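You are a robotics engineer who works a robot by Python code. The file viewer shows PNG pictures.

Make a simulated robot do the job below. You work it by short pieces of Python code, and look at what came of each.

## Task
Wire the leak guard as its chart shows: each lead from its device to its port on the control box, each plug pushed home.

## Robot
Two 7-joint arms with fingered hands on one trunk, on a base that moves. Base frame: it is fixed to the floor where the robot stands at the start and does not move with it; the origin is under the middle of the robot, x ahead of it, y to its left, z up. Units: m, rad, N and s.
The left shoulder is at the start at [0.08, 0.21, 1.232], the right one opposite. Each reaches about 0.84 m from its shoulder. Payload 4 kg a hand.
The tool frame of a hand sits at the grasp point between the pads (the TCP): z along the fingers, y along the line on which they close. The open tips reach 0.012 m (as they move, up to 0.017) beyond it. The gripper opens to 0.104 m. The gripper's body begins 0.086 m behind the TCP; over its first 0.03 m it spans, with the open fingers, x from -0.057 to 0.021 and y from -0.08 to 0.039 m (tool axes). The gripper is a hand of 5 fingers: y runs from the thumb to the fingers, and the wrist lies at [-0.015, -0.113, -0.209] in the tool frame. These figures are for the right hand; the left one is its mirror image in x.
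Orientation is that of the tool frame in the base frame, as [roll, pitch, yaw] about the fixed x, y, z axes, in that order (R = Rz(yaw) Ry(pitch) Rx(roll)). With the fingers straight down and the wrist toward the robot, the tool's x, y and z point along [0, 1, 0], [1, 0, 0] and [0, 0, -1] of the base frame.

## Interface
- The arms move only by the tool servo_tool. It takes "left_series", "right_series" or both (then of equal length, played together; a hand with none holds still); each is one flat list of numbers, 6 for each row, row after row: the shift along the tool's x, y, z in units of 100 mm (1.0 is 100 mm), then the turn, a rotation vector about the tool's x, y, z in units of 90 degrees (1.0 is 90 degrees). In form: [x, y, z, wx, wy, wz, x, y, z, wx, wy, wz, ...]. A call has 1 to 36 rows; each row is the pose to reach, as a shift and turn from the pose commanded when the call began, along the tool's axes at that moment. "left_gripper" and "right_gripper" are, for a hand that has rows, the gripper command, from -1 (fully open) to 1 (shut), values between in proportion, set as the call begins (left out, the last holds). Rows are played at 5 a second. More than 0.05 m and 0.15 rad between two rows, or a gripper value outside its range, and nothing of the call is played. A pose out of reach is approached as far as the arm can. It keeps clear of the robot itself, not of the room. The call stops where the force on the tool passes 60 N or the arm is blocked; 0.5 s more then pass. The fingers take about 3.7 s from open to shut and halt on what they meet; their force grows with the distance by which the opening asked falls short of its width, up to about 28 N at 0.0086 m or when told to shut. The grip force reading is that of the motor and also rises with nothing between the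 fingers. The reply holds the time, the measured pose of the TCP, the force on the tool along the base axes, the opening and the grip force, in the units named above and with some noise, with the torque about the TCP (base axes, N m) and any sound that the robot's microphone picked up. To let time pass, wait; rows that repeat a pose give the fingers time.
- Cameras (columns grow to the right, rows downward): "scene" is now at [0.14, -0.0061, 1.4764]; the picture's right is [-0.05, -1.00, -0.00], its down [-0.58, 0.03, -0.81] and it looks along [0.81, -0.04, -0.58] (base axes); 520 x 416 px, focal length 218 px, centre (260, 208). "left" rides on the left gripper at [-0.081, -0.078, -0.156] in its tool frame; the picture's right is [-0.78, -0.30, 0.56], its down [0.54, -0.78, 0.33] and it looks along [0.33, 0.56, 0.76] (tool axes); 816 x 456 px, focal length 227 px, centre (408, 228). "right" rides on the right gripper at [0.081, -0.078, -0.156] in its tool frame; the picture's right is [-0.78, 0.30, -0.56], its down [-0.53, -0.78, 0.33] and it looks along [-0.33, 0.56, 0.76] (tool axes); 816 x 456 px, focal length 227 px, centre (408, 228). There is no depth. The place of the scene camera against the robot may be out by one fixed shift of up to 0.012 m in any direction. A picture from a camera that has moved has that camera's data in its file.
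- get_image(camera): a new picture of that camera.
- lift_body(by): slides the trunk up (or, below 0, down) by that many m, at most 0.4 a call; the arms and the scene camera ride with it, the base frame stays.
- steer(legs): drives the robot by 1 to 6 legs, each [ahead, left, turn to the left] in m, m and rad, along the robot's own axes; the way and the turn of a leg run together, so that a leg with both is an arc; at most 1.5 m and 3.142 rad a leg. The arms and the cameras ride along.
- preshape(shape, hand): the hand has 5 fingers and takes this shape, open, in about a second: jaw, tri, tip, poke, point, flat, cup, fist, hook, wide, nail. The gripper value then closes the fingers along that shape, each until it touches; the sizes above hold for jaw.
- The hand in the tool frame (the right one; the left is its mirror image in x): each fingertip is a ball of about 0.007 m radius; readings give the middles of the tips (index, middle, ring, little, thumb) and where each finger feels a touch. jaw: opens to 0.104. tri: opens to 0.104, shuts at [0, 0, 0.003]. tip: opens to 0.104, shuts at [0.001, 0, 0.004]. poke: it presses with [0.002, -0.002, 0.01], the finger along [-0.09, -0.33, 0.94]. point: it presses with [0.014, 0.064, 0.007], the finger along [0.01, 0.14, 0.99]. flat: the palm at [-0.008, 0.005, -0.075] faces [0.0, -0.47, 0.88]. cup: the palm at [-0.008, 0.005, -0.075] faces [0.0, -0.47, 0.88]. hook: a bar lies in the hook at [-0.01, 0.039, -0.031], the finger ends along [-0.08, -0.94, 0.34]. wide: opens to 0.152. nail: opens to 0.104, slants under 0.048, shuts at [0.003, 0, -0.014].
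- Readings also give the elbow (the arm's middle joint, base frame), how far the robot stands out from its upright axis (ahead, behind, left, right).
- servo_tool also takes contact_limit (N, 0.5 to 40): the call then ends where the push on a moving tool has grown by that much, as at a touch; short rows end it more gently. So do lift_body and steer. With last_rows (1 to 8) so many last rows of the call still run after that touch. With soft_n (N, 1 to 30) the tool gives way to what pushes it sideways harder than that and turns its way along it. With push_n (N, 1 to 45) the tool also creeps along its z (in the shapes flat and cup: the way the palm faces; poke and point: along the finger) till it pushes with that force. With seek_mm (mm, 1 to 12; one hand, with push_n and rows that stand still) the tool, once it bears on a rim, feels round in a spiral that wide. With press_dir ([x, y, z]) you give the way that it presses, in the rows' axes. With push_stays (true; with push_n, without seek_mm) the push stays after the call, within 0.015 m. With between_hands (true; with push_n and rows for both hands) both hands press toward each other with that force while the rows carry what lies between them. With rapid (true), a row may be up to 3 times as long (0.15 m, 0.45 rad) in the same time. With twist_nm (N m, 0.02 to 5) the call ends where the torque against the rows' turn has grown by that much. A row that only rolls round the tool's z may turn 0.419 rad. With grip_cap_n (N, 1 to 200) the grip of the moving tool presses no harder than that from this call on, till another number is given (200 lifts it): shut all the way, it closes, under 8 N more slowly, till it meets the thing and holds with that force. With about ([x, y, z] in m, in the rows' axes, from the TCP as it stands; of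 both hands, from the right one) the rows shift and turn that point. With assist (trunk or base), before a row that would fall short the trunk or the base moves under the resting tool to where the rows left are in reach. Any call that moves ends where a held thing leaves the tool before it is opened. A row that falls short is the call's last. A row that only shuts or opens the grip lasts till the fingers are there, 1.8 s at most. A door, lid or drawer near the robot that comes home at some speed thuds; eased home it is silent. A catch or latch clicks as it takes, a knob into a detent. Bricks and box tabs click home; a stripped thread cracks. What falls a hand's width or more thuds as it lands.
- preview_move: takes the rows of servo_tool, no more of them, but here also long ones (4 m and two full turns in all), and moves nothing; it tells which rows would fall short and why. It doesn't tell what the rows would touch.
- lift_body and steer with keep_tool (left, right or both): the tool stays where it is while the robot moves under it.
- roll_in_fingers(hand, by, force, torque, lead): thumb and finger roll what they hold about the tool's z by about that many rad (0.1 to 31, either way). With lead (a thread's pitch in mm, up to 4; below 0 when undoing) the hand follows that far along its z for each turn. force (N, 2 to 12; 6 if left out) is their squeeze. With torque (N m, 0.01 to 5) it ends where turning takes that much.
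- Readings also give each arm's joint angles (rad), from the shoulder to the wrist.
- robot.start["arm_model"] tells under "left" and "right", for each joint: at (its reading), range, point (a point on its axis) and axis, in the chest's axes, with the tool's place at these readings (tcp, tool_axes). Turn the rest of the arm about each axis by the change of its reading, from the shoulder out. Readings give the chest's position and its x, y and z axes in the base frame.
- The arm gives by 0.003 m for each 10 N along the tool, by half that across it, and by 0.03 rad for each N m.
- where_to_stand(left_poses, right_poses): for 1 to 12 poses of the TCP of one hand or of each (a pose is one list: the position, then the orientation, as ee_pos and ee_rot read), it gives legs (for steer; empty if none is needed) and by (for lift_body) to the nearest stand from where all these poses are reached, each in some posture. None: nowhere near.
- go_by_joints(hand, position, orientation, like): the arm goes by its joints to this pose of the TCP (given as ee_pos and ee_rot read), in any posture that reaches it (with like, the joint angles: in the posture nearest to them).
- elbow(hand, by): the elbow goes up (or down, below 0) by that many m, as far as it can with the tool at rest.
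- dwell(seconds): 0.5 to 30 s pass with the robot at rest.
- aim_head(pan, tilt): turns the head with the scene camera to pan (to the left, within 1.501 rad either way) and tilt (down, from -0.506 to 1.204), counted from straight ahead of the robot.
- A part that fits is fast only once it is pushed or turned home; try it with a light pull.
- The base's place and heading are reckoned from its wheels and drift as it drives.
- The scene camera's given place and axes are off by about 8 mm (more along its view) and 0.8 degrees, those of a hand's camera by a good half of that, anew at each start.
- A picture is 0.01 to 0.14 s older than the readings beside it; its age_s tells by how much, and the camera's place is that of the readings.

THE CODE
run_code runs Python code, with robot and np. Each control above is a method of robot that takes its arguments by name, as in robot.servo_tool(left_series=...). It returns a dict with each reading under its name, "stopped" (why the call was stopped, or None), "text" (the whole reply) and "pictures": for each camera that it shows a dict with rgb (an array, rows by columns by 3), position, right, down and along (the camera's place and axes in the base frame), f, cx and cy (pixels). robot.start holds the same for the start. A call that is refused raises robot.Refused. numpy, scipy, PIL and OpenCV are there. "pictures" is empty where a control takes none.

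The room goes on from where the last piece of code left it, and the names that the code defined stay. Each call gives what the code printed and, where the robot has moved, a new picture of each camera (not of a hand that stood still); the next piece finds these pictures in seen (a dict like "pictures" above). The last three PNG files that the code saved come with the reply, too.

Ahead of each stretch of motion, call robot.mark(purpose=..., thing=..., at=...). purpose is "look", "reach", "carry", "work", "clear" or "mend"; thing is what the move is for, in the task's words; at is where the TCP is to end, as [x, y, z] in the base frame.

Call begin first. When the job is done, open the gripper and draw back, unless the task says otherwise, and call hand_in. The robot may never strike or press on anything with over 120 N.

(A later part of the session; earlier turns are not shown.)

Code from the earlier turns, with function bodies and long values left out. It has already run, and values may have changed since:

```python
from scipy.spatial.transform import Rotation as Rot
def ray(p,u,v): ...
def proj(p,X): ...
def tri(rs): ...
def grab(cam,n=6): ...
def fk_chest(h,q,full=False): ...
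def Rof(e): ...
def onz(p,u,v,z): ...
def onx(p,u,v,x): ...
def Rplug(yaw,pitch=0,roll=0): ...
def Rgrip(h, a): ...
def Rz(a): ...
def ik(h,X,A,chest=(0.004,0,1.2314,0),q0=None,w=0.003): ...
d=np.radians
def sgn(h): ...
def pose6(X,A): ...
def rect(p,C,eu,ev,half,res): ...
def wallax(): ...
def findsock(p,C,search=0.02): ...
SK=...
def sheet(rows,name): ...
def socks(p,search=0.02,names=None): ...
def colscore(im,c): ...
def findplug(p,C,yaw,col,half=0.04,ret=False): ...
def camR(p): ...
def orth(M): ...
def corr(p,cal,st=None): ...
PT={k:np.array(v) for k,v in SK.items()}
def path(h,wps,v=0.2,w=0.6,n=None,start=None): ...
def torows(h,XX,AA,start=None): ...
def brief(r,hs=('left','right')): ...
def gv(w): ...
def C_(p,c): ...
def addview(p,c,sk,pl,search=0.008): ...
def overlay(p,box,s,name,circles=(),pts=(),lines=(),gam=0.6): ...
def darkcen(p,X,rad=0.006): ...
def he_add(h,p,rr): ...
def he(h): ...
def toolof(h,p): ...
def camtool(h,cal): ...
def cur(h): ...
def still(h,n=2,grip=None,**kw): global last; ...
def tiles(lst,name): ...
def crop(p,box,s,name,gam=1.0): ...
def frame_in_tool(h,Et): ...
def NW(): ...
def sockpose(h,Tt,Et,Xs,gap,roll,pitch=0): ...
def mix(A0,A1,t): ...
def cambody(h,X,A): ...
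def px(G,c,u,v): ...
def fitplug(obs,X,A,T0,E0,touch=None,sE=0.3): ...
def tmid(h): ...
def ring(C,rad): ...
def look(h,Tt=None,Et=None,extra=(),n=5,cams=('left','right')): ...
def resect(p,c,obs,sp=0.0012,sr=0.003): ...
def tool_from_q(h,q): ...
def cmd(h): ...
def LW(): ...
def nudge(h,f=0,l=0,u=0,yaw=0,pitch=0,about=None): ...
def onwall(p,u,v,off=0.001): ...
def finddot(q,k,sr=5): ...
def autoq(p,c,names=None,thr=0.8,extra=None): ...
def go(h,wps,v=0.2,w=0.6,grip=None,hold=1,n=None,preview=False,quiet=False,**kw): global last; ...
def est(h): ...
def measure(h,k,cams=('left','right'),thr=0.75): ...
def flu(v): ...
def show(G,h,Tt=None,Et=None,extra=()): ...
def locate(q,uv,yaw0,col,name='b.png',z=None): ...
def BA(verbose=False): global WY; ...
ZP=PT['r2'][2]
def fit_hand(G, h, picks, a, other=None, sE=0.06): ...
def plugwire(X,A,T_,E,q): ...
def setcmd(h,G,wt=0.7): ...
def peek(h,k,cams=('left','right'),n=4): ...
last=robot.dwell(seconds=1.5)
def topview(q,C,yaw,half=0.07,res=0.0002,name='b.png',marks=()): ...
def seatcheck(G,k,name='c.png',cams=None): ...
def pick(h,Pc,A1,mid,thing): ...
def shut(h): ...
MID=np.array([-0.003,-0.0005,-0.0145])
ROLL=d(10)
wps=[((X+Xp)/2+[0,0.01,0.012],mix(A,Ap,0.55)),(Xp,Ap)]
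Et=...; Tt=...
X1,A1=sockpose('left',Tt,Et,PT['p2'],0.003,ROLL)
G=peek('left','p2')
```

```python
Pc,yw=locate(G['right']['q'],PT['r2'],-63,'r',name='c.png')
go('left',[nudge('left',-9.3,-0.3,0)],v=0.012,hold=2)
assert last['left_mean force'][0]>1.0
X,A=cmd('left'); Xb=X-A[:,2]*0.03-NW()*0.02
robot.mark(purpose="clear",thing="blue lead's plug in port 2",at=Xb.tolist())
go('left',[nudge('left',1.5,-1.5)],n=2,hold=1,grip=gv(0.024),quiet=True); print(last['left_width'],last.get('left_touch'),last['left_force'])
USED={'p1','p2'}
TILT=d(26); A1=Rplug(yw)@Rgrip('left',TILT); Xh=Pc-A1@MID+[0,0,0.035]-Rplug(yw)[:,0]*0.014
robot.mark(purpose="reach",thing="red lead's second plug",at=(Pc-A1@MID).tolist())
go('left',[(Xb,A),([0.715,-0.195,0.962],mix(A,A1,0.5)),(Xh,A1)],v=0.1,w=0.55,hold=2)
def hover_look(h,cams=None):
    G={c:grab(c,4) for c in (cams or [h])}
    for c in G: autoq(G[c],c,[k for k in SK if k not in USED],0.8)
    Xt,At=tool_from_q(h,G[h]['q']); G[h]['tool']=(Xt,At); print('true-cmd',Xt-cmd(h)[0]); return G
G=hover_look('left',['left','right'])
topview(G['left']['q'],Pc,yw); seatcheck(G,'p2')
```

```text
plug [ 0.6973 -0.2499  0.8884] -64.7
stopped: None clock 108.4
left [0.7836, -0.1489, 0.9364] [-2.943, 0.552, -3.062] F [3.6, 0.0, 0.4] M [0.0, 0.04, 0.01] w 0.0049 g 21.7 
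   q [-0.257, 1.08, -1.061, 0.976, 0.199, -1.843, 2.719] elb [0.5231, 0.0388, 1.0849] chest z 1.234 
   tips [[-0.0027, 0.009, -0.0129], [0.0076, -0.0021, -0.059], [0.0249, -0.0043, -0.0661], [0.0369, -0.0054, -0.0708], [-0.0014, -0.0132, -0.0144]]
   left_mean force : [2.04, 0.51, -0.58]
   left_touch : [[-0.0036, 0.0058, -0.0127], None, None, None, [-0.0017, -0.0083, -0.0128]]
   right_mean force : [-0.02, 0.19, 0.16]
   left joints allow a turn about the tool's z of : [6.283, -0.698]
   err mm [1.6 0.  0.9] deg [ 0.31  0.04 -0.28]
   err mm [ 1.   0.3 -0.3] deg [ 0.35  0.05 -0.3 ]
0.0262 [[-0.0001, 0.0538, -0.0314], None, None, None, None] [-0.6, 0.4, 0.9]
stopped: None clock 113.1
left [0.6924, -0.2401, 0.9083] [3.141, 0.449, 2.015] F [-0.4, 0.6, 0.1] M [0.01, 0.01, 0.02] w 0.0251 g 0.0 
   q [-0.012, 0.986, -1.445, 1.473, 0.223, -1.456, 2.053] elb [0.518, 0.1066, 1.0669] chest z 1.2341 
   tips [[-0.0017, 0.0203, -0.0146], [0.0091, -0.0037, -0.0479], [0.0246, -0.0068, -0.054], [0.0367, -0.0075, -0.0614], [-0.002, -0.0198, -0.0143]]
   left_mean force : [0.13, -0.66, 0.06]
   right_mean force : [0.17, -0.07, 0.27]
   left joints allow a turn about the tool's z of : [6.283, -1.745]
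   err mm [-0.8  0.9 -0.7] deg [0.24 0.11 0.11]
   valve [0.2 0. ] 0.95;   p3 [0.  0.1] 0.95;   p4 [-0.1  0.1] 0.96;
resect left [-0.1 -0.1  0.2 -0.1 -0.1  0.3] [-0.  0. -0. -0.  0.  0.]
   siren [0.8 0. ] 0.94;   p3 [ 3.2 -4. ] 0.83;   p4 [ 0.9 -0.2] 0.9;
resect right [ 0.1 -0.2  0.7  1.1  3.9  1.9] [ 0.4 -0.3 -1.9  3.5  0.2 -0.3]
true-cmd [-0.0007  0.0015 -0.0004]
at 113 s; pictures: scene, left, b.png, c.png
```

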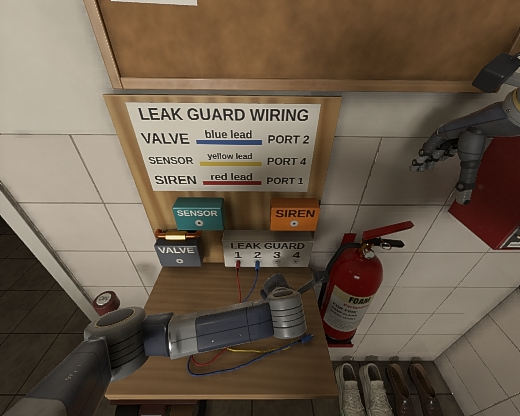

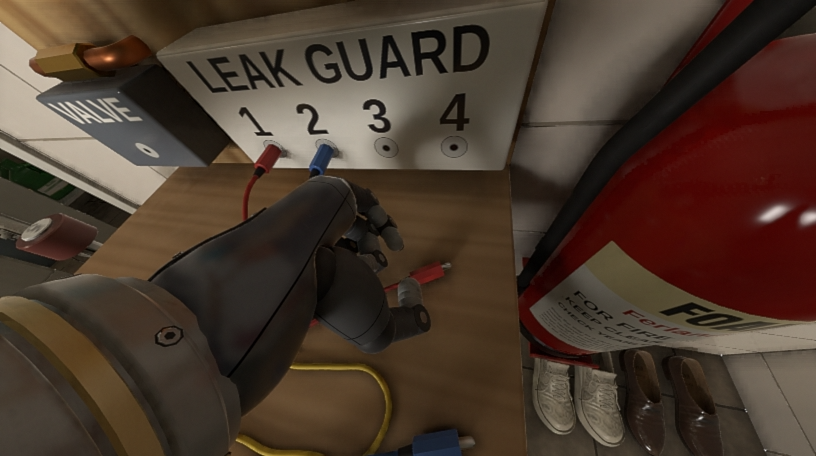

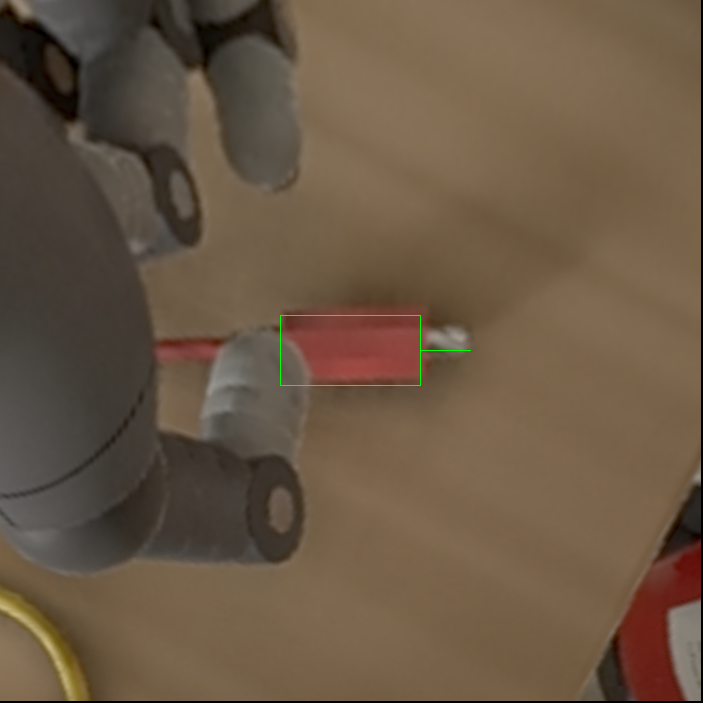

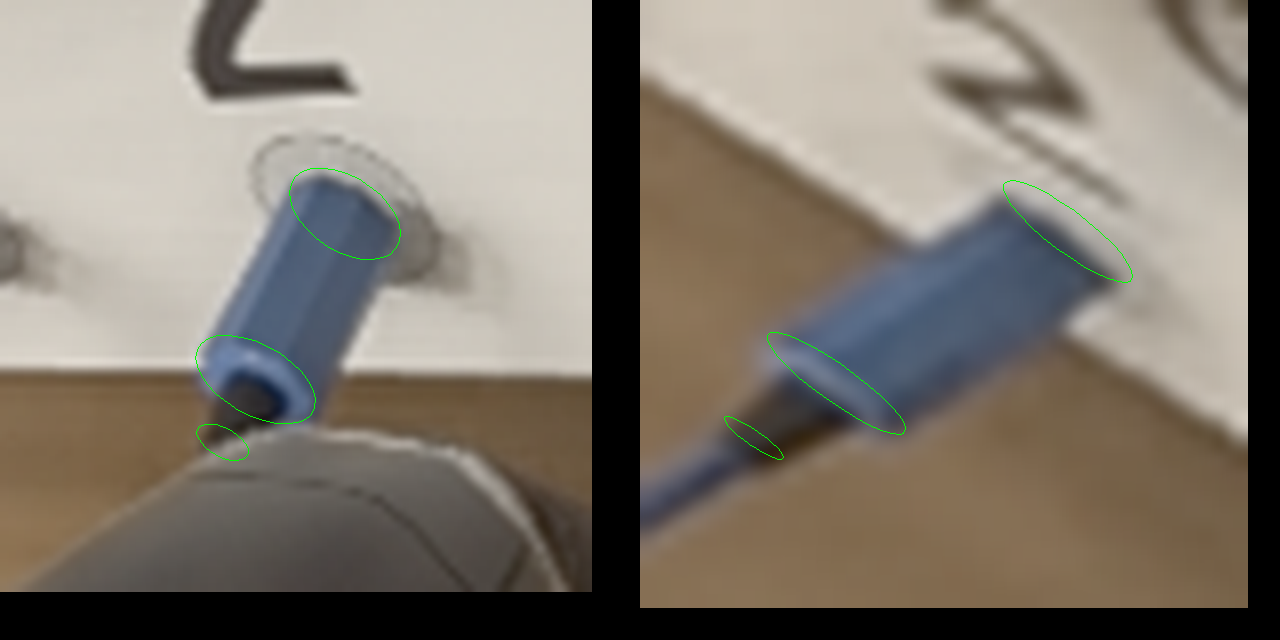

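```python
setcmd('left',G); yw+=d(1); Rp=Rplug(yw); Pg=Pc+Rp[:,1]*0.001-Rp[:,0]*0.0008; A1=Rp@Rgrip('left',TILT); MID=np.array([-0.0022,0,-0.0145])
z=pick('left',Pg,A1,MID,"red lead's second plug")
assert z<ZP+0.0012
shut('left')
robot.mark(purpose="carry",thing="red lead's plug to the siren",at=(PT['siren']-NW()*0.025).tolist())
X,A=cmd('left'); go('left',[(X+[0,0.001,0.014],A)],v=0.02,grip=1.0,grip_cap_n=14,hold=2)
G=look('left',cams=('left',))
```

```text
err mm [-0.4 -0.2  0.8] deg [-0.13  0.3  -0.54]
stopped: None clock 115.7
left [0.7001, -0.2525, 0.8738] [-3.135, 0.456, 2.024] F [0.0, 0.5, 3.2] M [0.02, 0.0, 0.01] w 0.0251 g 0.2 
   q [-0.068, 0.956, -1.463, 1.349, 0.192, -1.363, 2.101] elb [0.5145, 0.0919, 1.0559] chest z 1.2323 
   tips [[-0.0017, 0.0203, -0.0146], [0.0091, -0.0037, -0.0479], [0.0246, -0.0068, -0.054], [0.0367, -0.0075, -0.0614], [-0.002, -0.0198, -0.0143]]
   left_mean force : [-0.09, 0.24, 0.4]
   left_touch : [[0.0027, 0.0228, -0.0078], [0.0067, 0.0022, -0.0233], None, None, [0.002, -0.022, -0.0081]]
   right_mean force : [0.12, 0.21, 0.47]
   left joints allow a turn about the tool's z of : [6.283, -1.745]
mid at [ 0.6977 -0.2483  0.8878]
stopped: None clock 117.8
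left [0.7006, -0.2524, 0.8733] [-3.137, 0.456, 2.025] F [-1.4, 1.1, 4.9] M [-0.01, -0.04, 0.0] w 0.0096 g 6.7 
   q [-0.07, 0.956, -1.461, 1.344, 0.19, -1.361, 2.101] elb [0.5117, 0.0922, 1.0587] chest z 1.2325 
   tips [[-0.0041, 0.0112, -0.0143], [0.0091, -0.0035, -0.0554], [0.0254, -0.007, -0.0627], [0.0354, -0.0065, -0.0671], [-0.0028, -0.0137, -0.0158]]
   left_mean force : [-0.15, 0.37, 3.24]
   left_touch : [[-0.0012, 0.0079, -0.0126], None, None, None, [-0.0015, -0.0087, -0.0149]]
   right_mean force : [-0.24, 0.07, -0.01]
   left joints allow a turn about the tool's z of : [6.283, -1.745]
stopped: None clock 119.5
left [0.701, -0.2526, 0.8866] [-3.134, 0.453, 2.025] F [0.1, 0.7, -0.4] M [0.0, 0.0, 0.02] w 0.0086 g 6.4 
   q [-0.065, 0.97, -1.445, 1.374, 0.204, -1.391, 2.084] elb [0.5176, 0.0934, 1.0603] chest z 1.2325 
   tips [[-0.0041, 0.0112, -0.0143], [0.008, -0.0022, -0.058], [0.0255, -0.004, -0.0663], [0.0369, -0.0056, -0.071], [-0.0025, -0.0131, -0.0152]]
   left_mean force : [0.19, -0.16, -0.08]
   left_touch : [[-0.0026, 0.0062, -0.0131], None, None, None, [-0.0024, -0.0085, -0.0137]]
   right_mean force : [0.36, 0.38, -0.25]
   left joints allow a turn about the tool's z of : [6.283, -1.745]
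   err mm [ 0.1 -1.1 -0.4] deg [-0.17  0.34 -0.44]
at 120 s; pictures: scene, left, a.png
```

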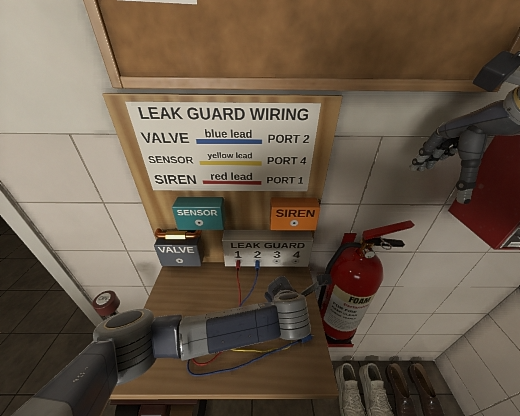

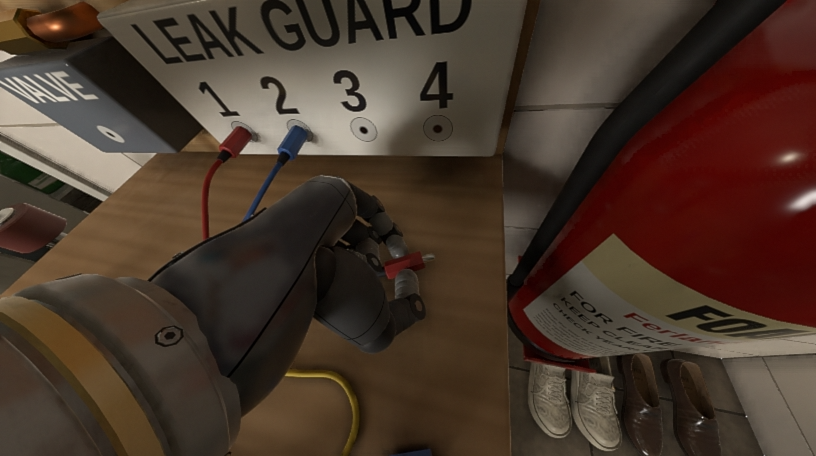

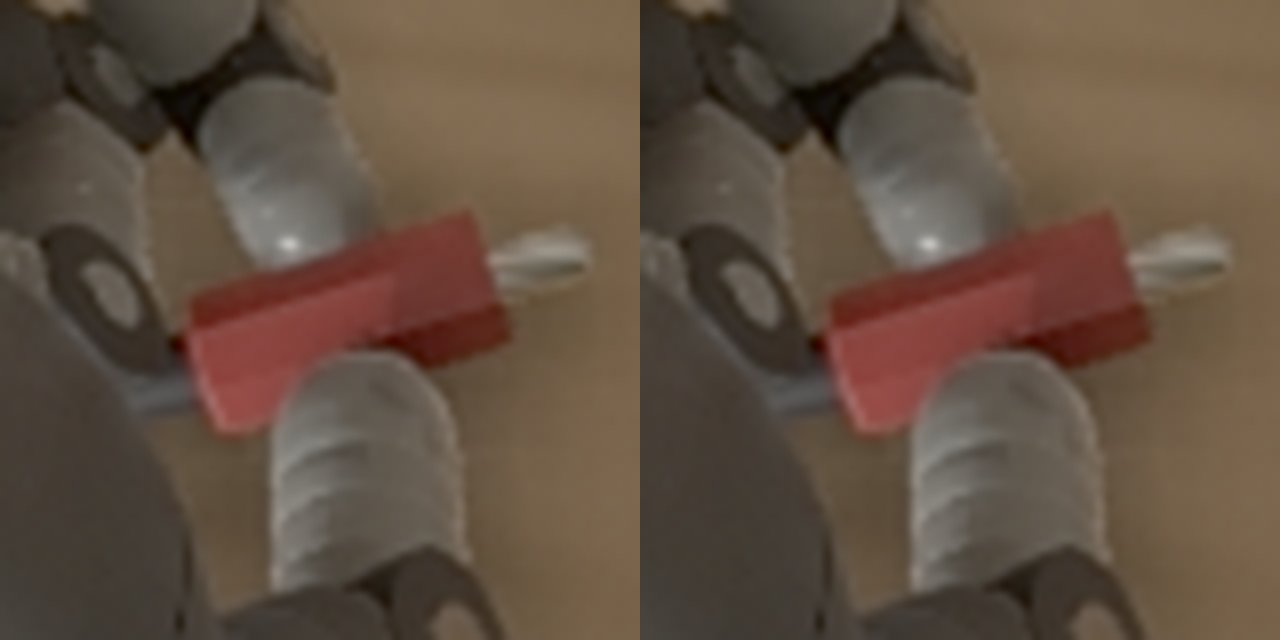

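```python
Tt,Et=fit_hand(G,'left',{'tip':(597,247),'front':(492,276),'rear':(200,368)},d(24))
ROLL=d(30); Xp,Ap=sockpose('left',Tt,Et,PT['siren'],0.014,ROLL); X,A=cmd('left')
wps=[([0.718,-0.243,0.99],mix(A,Ap,0.5)),(Xp,Ap)]
go('left',wps+[(Xp+NW()*0.033,Ap)],v=0.08,w=0.4,preview=True)
cb=cambody('left',Xp+NW()*0.0285,Ap); print(((cb-PT['p1'])@NW()).max().round(3),cb[:,1].min().round(3),cb[:,1].max().round(3),cb[:,2].min().round(3))
def inreach(h,wps,**kw):
    st=cmd(h); XX,AA=path(h,wps,start=st,**kw); t=robot.preview_move(**{h+'_series':torows(h,XX,AA,st)})['text']
    if not t.startswith('every row'): print(t)
    return t.startswith('every row')
if inreach('left',wps+[(Xp+NW()*0.033,Ap)],v=0.08,w=0.4):
    go('left',wps,v=0.06,w=0.35,hold=2,grip=1.0,grip_cap_n=27)
    G=measure('left','siren',cams=('left','right','scene'),thr=0.86)
```

```text
T [-0.0259 -0.0017 -0.0029] E [-0.9058 -0.0526  0.4204] yaw,pitch in hand [-3.  -0.9] scale 0.017 grip to tip 0.0256 shift [0. 0. 0.] res [-0.2 -0.4 -0.   0.4  0.2 -0.1 -0.2 -0.3  0.6 -0.6 -0.1  0.   0.   0. ]
21 every row is in reach
left fingertips at the last pose, as now bent (base frame): [[0.784, -0.239, 1.099], [0.755, -0.234, 1.136], [0.737, -0.235, 1.138], [0.724, -0.237, 1.139], [0.783, -0.26, 1.111]]
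0.023 -0.254 -0.217 1.277
stopped: None clock 124.0
left [0.7542, -0.2563, 1.0913] [-2.576, 0.349, -2.915] F [0.9, 0.4, -0.6] M [-0.02, -0.03, -0.03] w 0.0086 g 12.2 
   q [-0.424, 1.405, -0.785, 0.885, 0.494, -1.977, 2.724] elb [0.5435, -0.0214, 1.1677] chest z 1.2322 
   tips [[-0.0034, 0.01, -0.0139], [0.008, -0.0022, -0.058], [0.0242, -0.0056, -0.0654], [0.0369, -0.0056, -0.071], [-0.0023, -0.0132, -0.0165]]
   left_mean force : [-0.04, 0.22, -0.14]
   left_touch : [[-0.0033, 0.0048, -0.0134], None, None, None, [-0.0017, -0.0084, -0.0138]]
   right_mean force : [-0.12, 0.21, -0.08]
   left joints allow a turn about the tool's z of : [5.236, -0.524]
   err mm [-0.2 -1.4  0.1] deg [-0.25 -0.15 -0.32]
   valve [ 5.  -0.6] 0.21;   siren [-1.4 -0.4] 0.86;   p3 [ 3.9 -3.2] 0.98;   p4 [3.  4.6] 0.91;
resect left [ 4.8 -0.9  0.   2.5 27.3  2. ] [ 1.1  0.  -1.2  2.2 -0.3 -5.5]
   siren [0.9 0. ] 0.97;   p3 [ 1.  -0.1] 0.95;   p4 [ 0.8 -0.2] 0.94;
resect right [-0.3  0.2  0.2  0.9  1.4  0.7] [ 0.  -0.1 -0.1 -0.   0.   0.1]
   valve [-2.   0.5] 0.5;   sensor [0.1 0.1] 0.95;   siren [1.5 2. ] 0.52;   p3 [0. 0.] 0.92;   p4 [-1.6 -0.4] 0.52;
resect scene [-0.1  0.1  0.2  0.2 -0.1 -0. ] [-0.1 -0.1  0.1  0. ]
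true-cmd [-0.9 -1.4  1. ] true-est [-0.7  0.1  0.9]
tip-hole (f,l,u) [-14.58  -1.44   0.44]
at 125 s; pictures: scene, left, a.png
```

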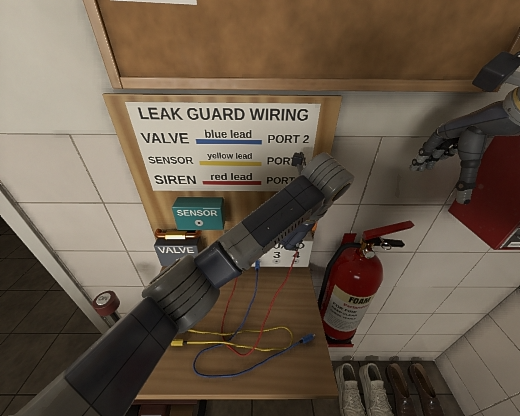

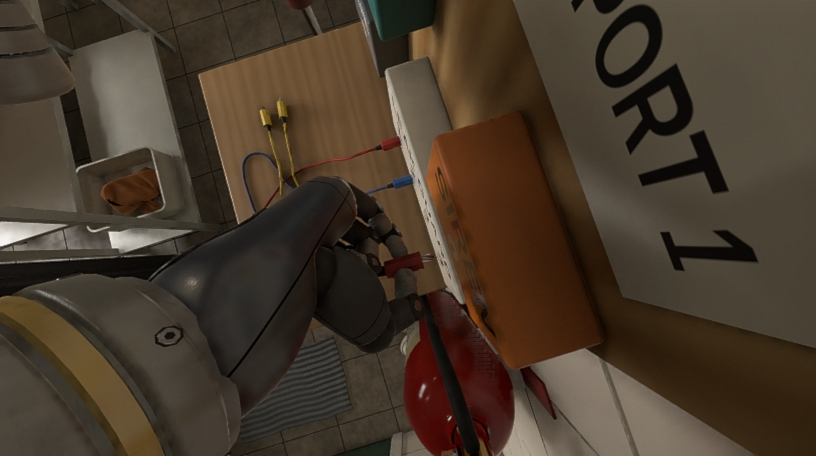

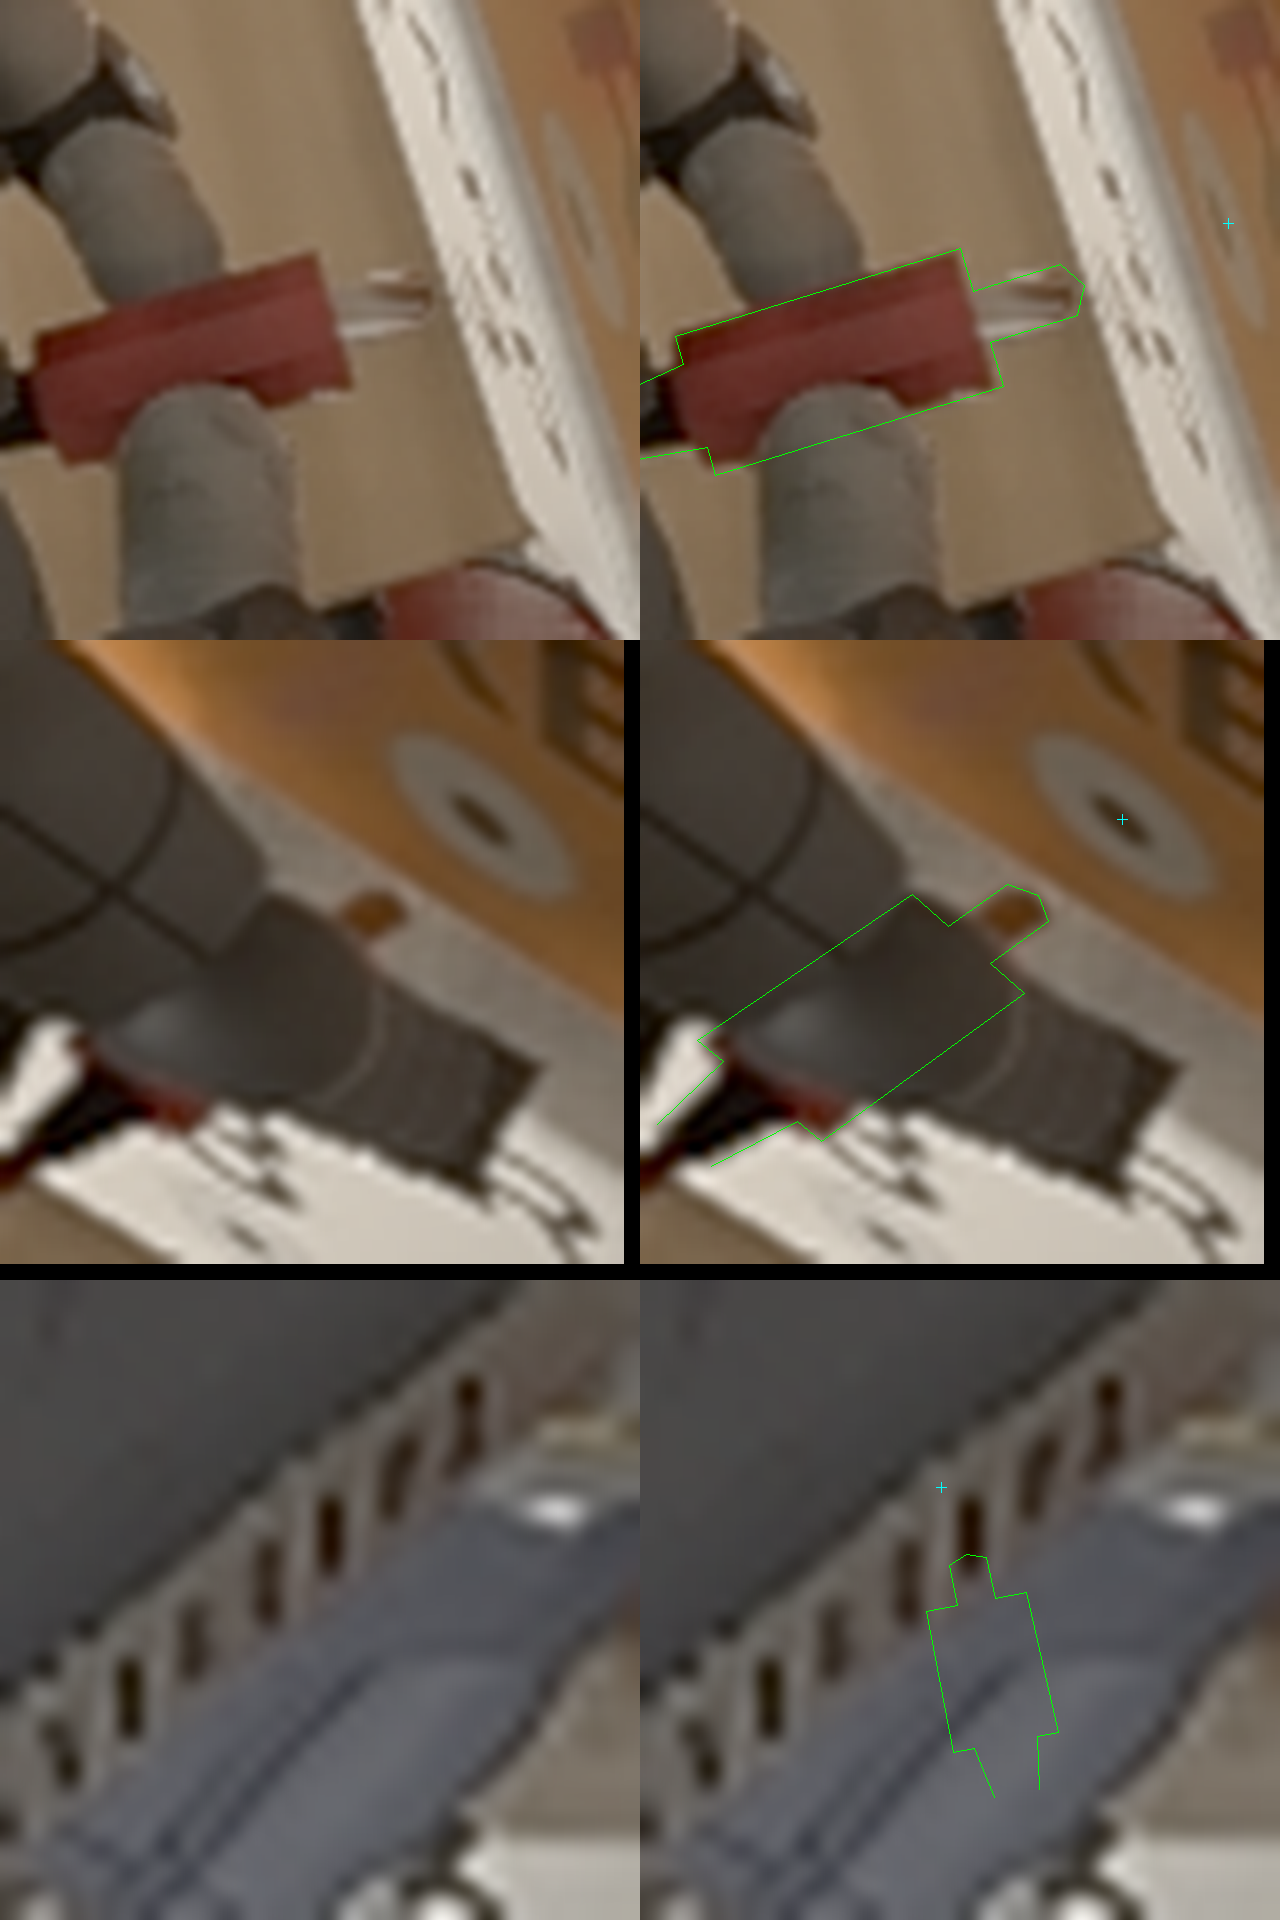

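```python
def reresect(G,h,obs):
    G[h]['q']=resect(G[h],h,obs); G[h]['tool']=tool_from_q(h,G[h]['q']); print('true-cmd',((G[h]['tool'][0]-cmd(h)[0])*1000).round(1))
reresect(G,'left',{'siren':px(G,'left',579,218)})
Tt,Et=fit_hand(G,'left',{'tip':(436,289),'front':(335,320),'rear':(48,400)},d(24),{'right':{'tip':(400,900),'rear':(125,1088),'relief':(40,1150)}},sE=0.1)
Xt,At=G['left']['tool']; print(flu(Xt+At@Tt-PT['siren']),flu(At@Et))
def feed(h,k,roll,thing):
    setcmd(h,G); X1,A1=sockpose(h,Tt,Et,PT[k],0.003,roll)
    robot.mark(purpose="work",thing=thing,at=(X1+NW()*0.015).tolist())
    go(h,[(X1,A1),(X1+NW()*0.009,A1)],v=0.012,w=0.1,hold=2)
if abs(flu(At@Et)[1:]).max()<120:
    feed('left','siren',ROLL,"red lead's plug into the siren"); G=peek('left','siren')
```

```text
resect left [ 0.6 -0.9  0.2 -0.9 -0.7 -0.1] [0. 0.]
true-cmd [-0.1 -2.   0.8]
T [-0.0252 -0.0019 -0.0034] E [-0.9008 -0.0706  0.4284] yaw,pitch in hand [-4.1 -1.4] scale -0.009 grip to tip 0.0248 shift [-0.  0. -0.] res [ 0.1  0.1 -0.2 -0.3  0.1  0.2  0.4 -0.3 -0.8  0.8  0.5 -0.6 -0.2 -0.3 -0.3 -0.1 -0.1 -0.1  0.  -0.1]
[-14.89  -2.2    1.22] [999.66 -25.59   5.21]
stopped: None clock 128.0
left [0.7726, -0.2567, 1.092] [-2.581, 0.349, -2.893] F [-4.4, -0.6, -0.1] M [-0.01, -0.08, 0.0] w 0.0082 g 27.3 
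   q [-0.447, 1.445, -0.782, 0.757, 0.48, -1.92, 2.695] elb [0.542, -0.0249, 1.1794] chest z 1.233 
   tips [[-0.0034, 0.01, -0.0139], [0.008, -0.0022, -0.058], [0.0242, -0.0056, -0.0654], [0.0369, -0.0056, -0.071], [-0.0021, -0.0122, -0.0163]]
   left_mean force : [-4.55, 0.53, -0.11]
   left_touch : [[-0.003, 0.0063, -0.0133], None, None, None, [-0.0041, -0.0073, -0.0133]]
   right_mean force : [0.34, 0.24, 0.11]
   left joints allow a turn about the tool's z of : [5.585, -0.524]
   err mm [-1.9 -0.2  0.8] deg [-0.05 -0.13 -0.17]
   p3 [0.  0.6] 0.94;   p4 [0.  0.5] 0.95;
resect right [ 0.2  0.2  0.2  0.8 -1.  -0.1] [ 0.  -0.1 -0.   0. ]
tip-hole est [ 4.07 -0.37  0.8 ] cmd [6. 0. 0.]
at 128 s; pictures: scene, left, a.png
```

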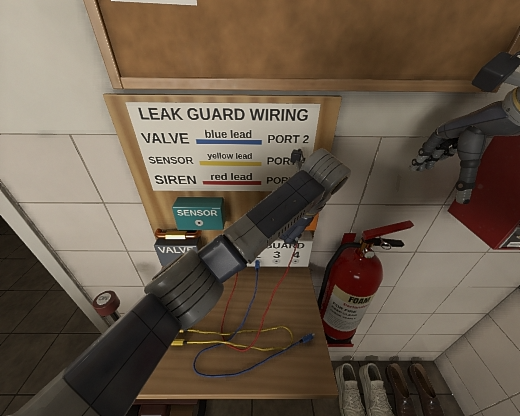

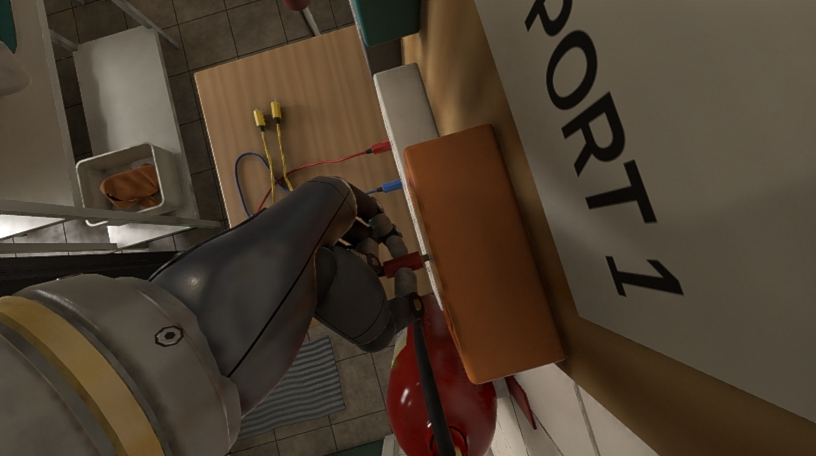

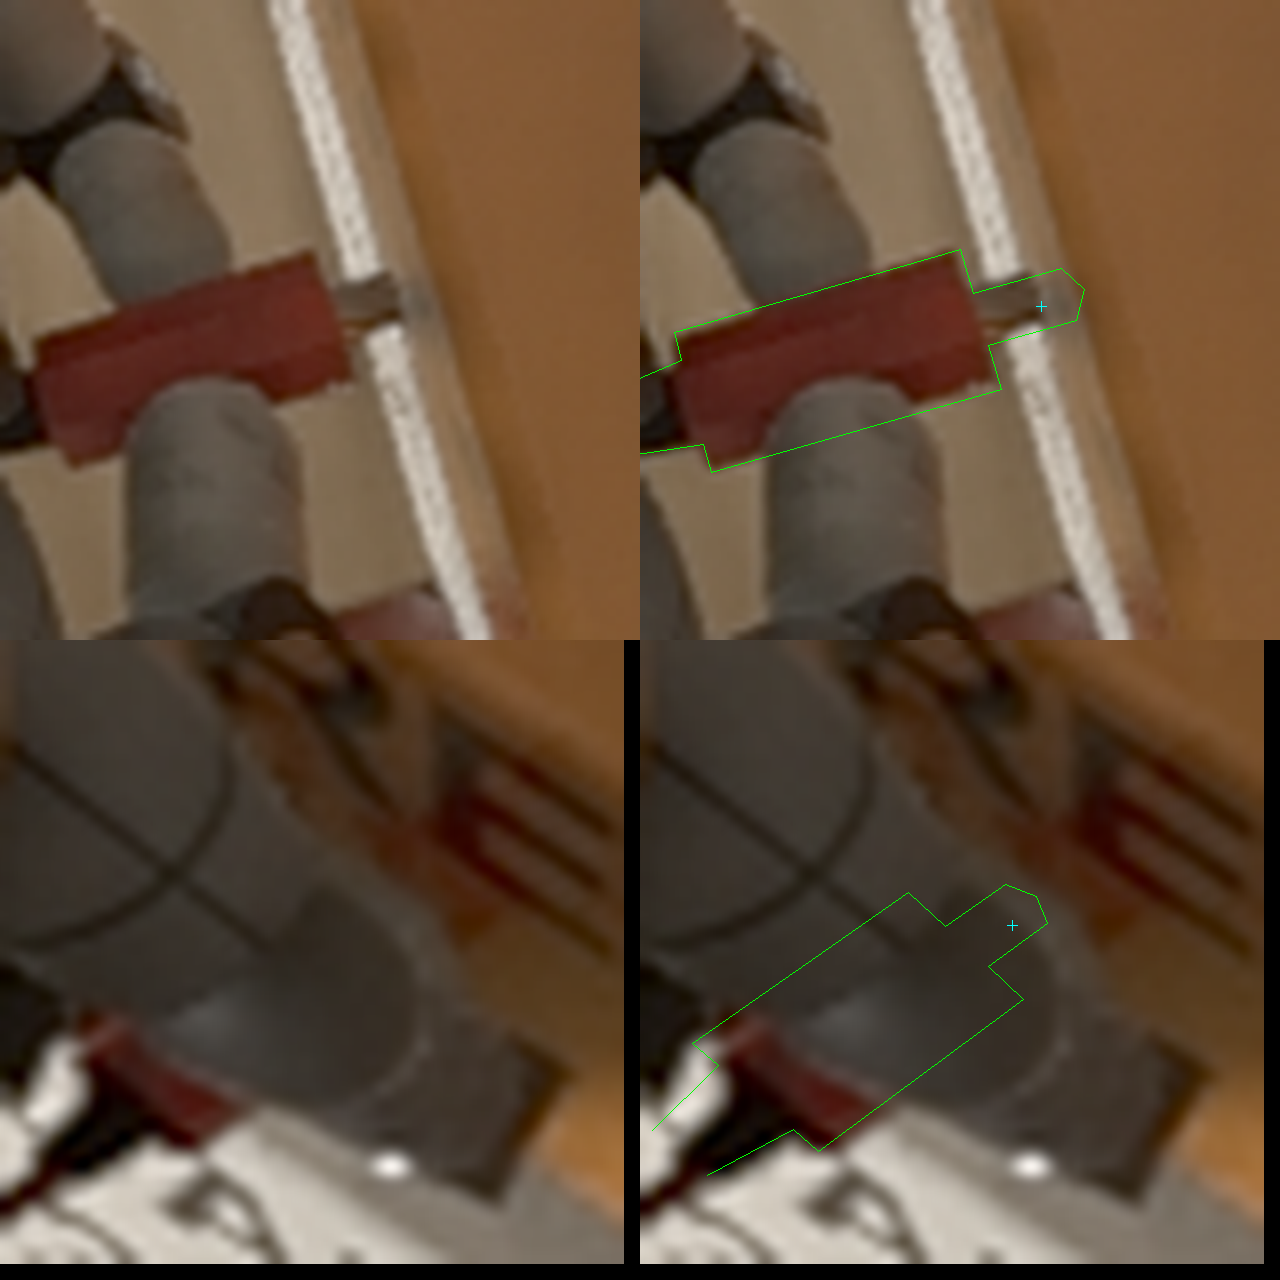

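```python
def home(h,k,l=0,u=0,f=12):
    go(h,[nudge(h,3,l,u),nudge(h,f,l*1.3,u)],v=0.008,hold=2,grip=1.0,grip_cap_n=22)
    if 'snap' in str(last.get('heard')):
        F=-last[h+'_mean force'][0]
        go(h,[nudge(h,-min(10.5,(F+3)/1.72))],v=0.012,hold=2); return True
    return False
ok=home('left','siren',0.1,0.2)
G=peek('left','siren')
```

```text
stopped: None clock 130.5
left [0.7803, -0.2567, 1.0904] [-2.584, 0.345, -2.892] F [-14.9, 3.3, -1.5] M [0.01, -0.13, 0.09] w 0.0083 g 21.7 
   q [-0.461, 1.466, -0.78, 0.688, 0.478, -1.888, 2.669] elb [0.54, -0.0297, 1.1873] chest z 1.2331 
   tips [[-0.0047, 0.0092, -0.0142], [0.008, -0.0022, -0.058], [0.0242, -0.0056, -0.0654], [0.0369, -0.0056, -0.071], [-0.0005, -0.0121, -0.0163]]
   left_mean force : [-14.28, 2.64, -0.6]
   left_touch : [[-0.0047, 0.0061, -0.0118], None, None, None, [-0.0035, -0.0061, -0.0138]]
   right_mean force : [-0.24, -0.15, -0.26]
   left joints allow a turn about the tool's z of : [5.76, -0.524]
   heard : snap
   err mm [-6.4  0.  -0.7] deg [ 0.08  0.16 -0.08]
stopped: None clock 132.4
left [0.7783, -0.2548, 1.091] [-2.584, 0.348, -2.894] F [0.9, -2.4, 0.5] M [0.07, -0.01, -0.08] w 0.007 g 21.4 
   q [-0.449, 1.45, -0.777, 0.744, 0.475, -1.913, 2.681] elb [0.5434, -0.0241, 1.1824] chest z 1.2332 
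   tips [[-0.0047, 0.0092, -0.0142], [0.008, -0.0022, -0.058], [0.0242, -0.0056, -0.0654], [0.0369, -0.0056, -0.071], [-0.0043, -0.013, -0.0151]]
   left_mean force : [1.23, -1.88, -0.15]
   left_touch : [[-0.0028, 0.0055, -0.0126], None, None, None, [-0.0044, -0.0079, -0.0128]]
   right_mean force : [-0.03, 0.28, -0.17]
   left joints allow a turn about the tool's z of : [5.585, -0.524]
   err mm [ 7.6 -0.2 -0.3] deg [-0.06 -0.24 -0.11]
   p3 [ 0.  -0.2] 0.95;   p4 [ 0.1 -0.2] 0.94;
resect right [-0.1 -0.  -0.1 -0.2  0.5 -0.1] [ 0.1  0.  -0.1  0. ]
tip-hole est [ 9.25  0.7  -0.34] cmd [ 8.95  0.53 -0.42]
at 132 s; pictures: scene, left, a.png
```

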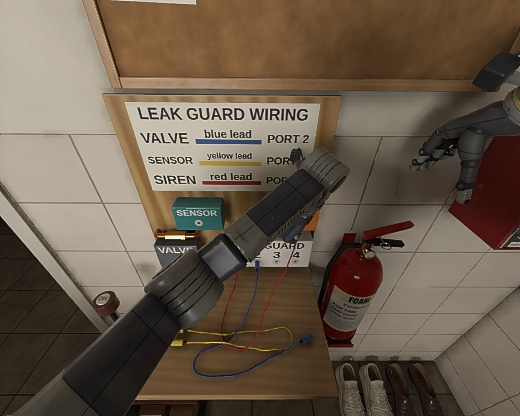

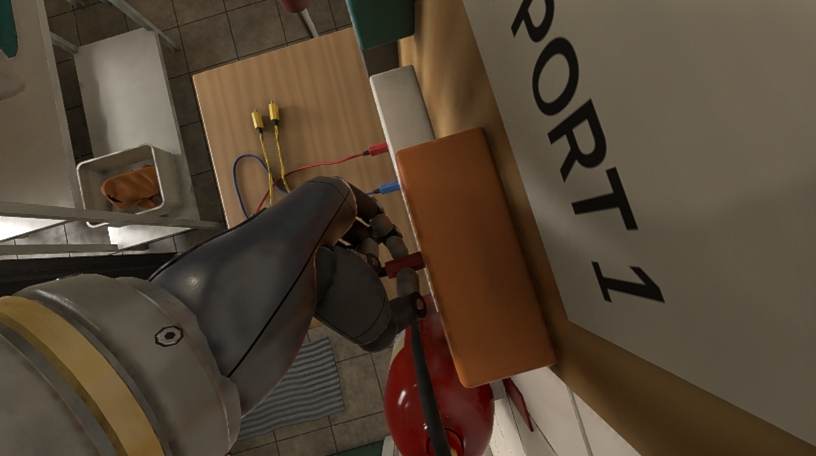

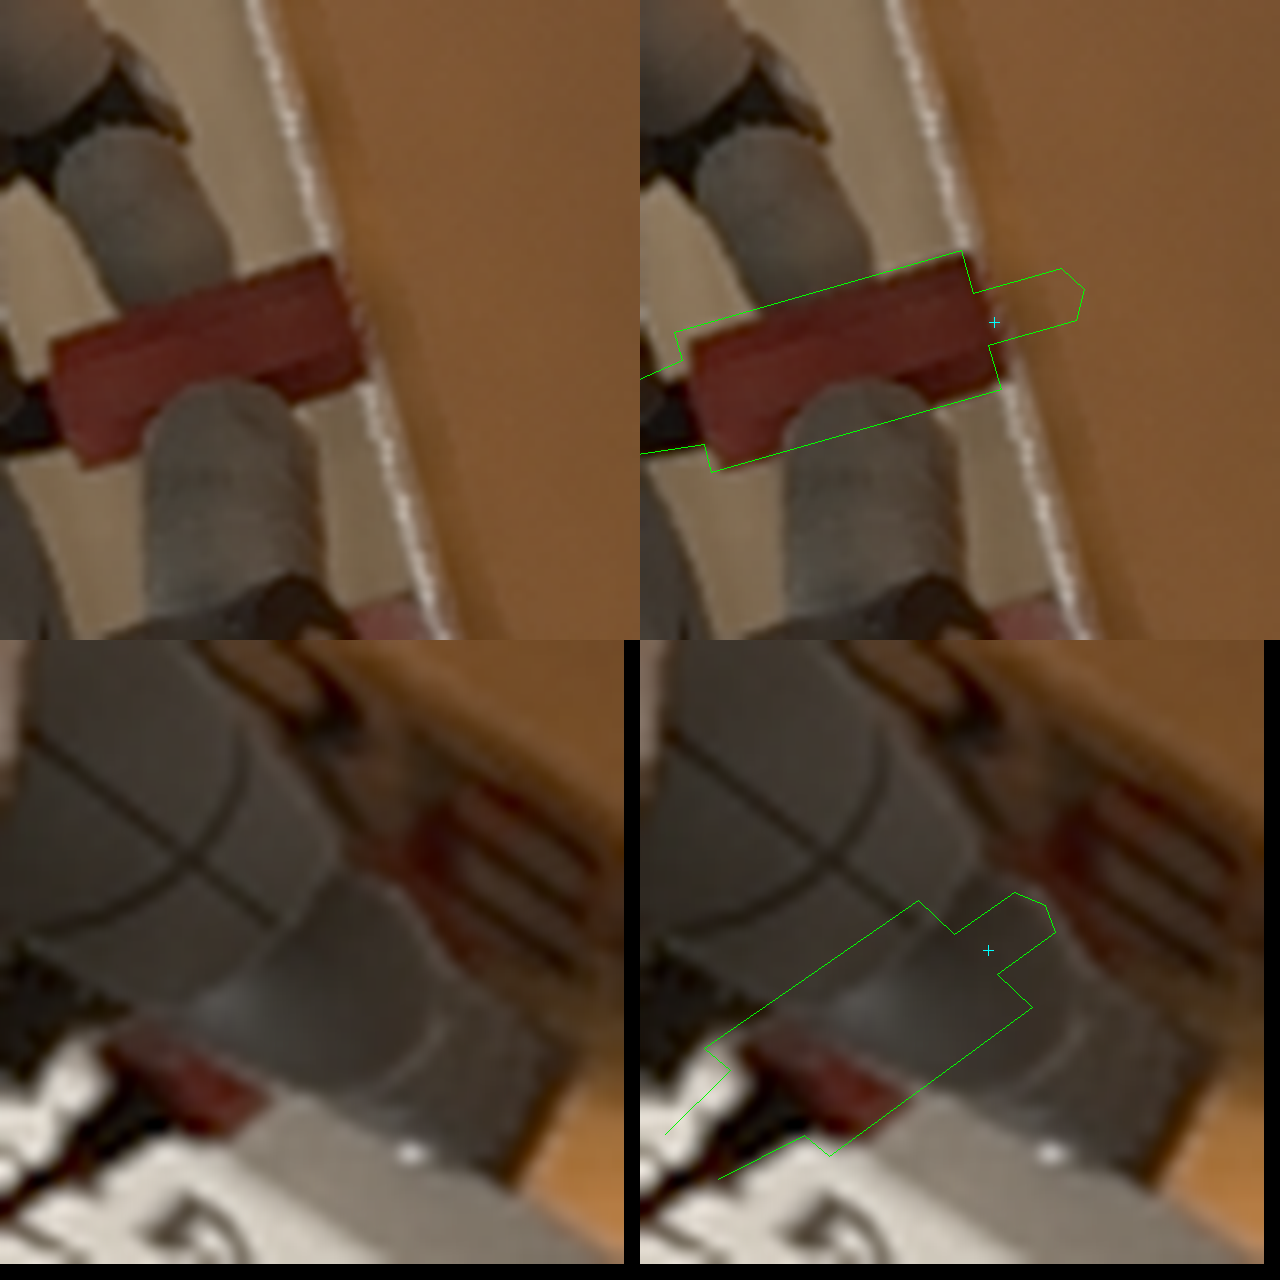

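```python
def release(h,thing,to):
    X,A=cmd(h); robot.mark(purpose="clear",thing=thing,at=list(map(float,to)))
    go(h,[nudge(h,0.5)],n=2,hold=1,grip=gv(0.025),quiet=True); print(last[h+'_width'],last.get(h+'_touch'),last[h+'_force'])
    return X-A[:,2]*0.035-NW()*0.02,A
Apark=Rplug(d(-90))@Rgrip('left',0); Apark=Rot.from_euler('y',-0.15).as_matrix()@Apark; Xpark=np.array([0.675,0.235,1.27])
Xb,A=release('left',"red lead's plug in the siren",Xpark); USED={'p1','p2','siren'}
wps=[(Xb,A),([0.675,-0.06,1.21],mix(A,Apark,0.5)),(Xpark,Apark)]
if inreach('left',wps,v=0.17,w=0.55): go('left',wps,v=0.17,w=0.55,hold=1)
G={c:grab(c,4) for c in ['scene','left','right']}
for c in G: autoq(G[c],c,[k for k in SK if k not in USED],0.86)
seatcheck(G,'siren',cams=['right','scene'])
tiles([(G['scene'],(130,185,390,400),5)],'a.png')
topview(G['left']['q'],[0.62,0.0,ZP],0,half=0.14,res=0.0003);
```

```text
err mm [0.  0.6 1.4] deg [-0.    0.07  0.13]
0.0248 None [0.4, -0.6, 0.0]
stopped: None clock 139.3
left [0.6715, 0.2369, 1.2717] [2.997, 0.001, 1.576] F [0.5, 0.6, -0.6] M [-0.02, 0.02, 0.02] w 0.0248 g 0.1 
   q [1.23, 1.679, -0.749, 1.632, 1.412, -1.655, 0.372] elb [0.3584, 0.3735, 1.2509] chest z 1.2314 
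   tips [[-0.0024, 0.0201, -0.0143], [0.0095, -0.0036, -0.0466], [0.0257, -0.0073, -0.0557], [0.0364, -0.0077, -0.0624], [-0.0023, -0.0196, -0.0153]]
   left joints allow a turn about the tool's z of : [1.396, -0.349]
   err mm [-3.1  1.5  2.2] deg [-0.    0.29  0.28]
   valve [ 0.  -0.1] 0.86;   sensor [0.1 0.1] 0.94;   p3 [0. 0.] 0.91;   p4 [-0.1  0. ] 0.9;
resect scene [-0.2  0.   0.3 -0.3  0.1  0.2] [ 0.   0.1 -0.1 -0.1 -0.   0.   0.1  0. ]
   valve [ 0.  -0.4] 0.92;   sensor [ 0.4 -0.5] 0.96;   p3 [-0.4  0.1] 0.96;
resect left [-0.3  1.1  0.2 -1.8  0.9  0.6] [-0.   0.  -0.1  0.1  0.1 -0.1]
   p3 [-0.1 -0.1] 0.94;   p4 [-0.1 -0.1] 0.94;
resect right [-0.  -0.1 -0.  -0.3  0.1 -0.1] [-0. -0.  0.  0.]
at 139 s; pictures: scene, left, c.png, a.png, b.png
```

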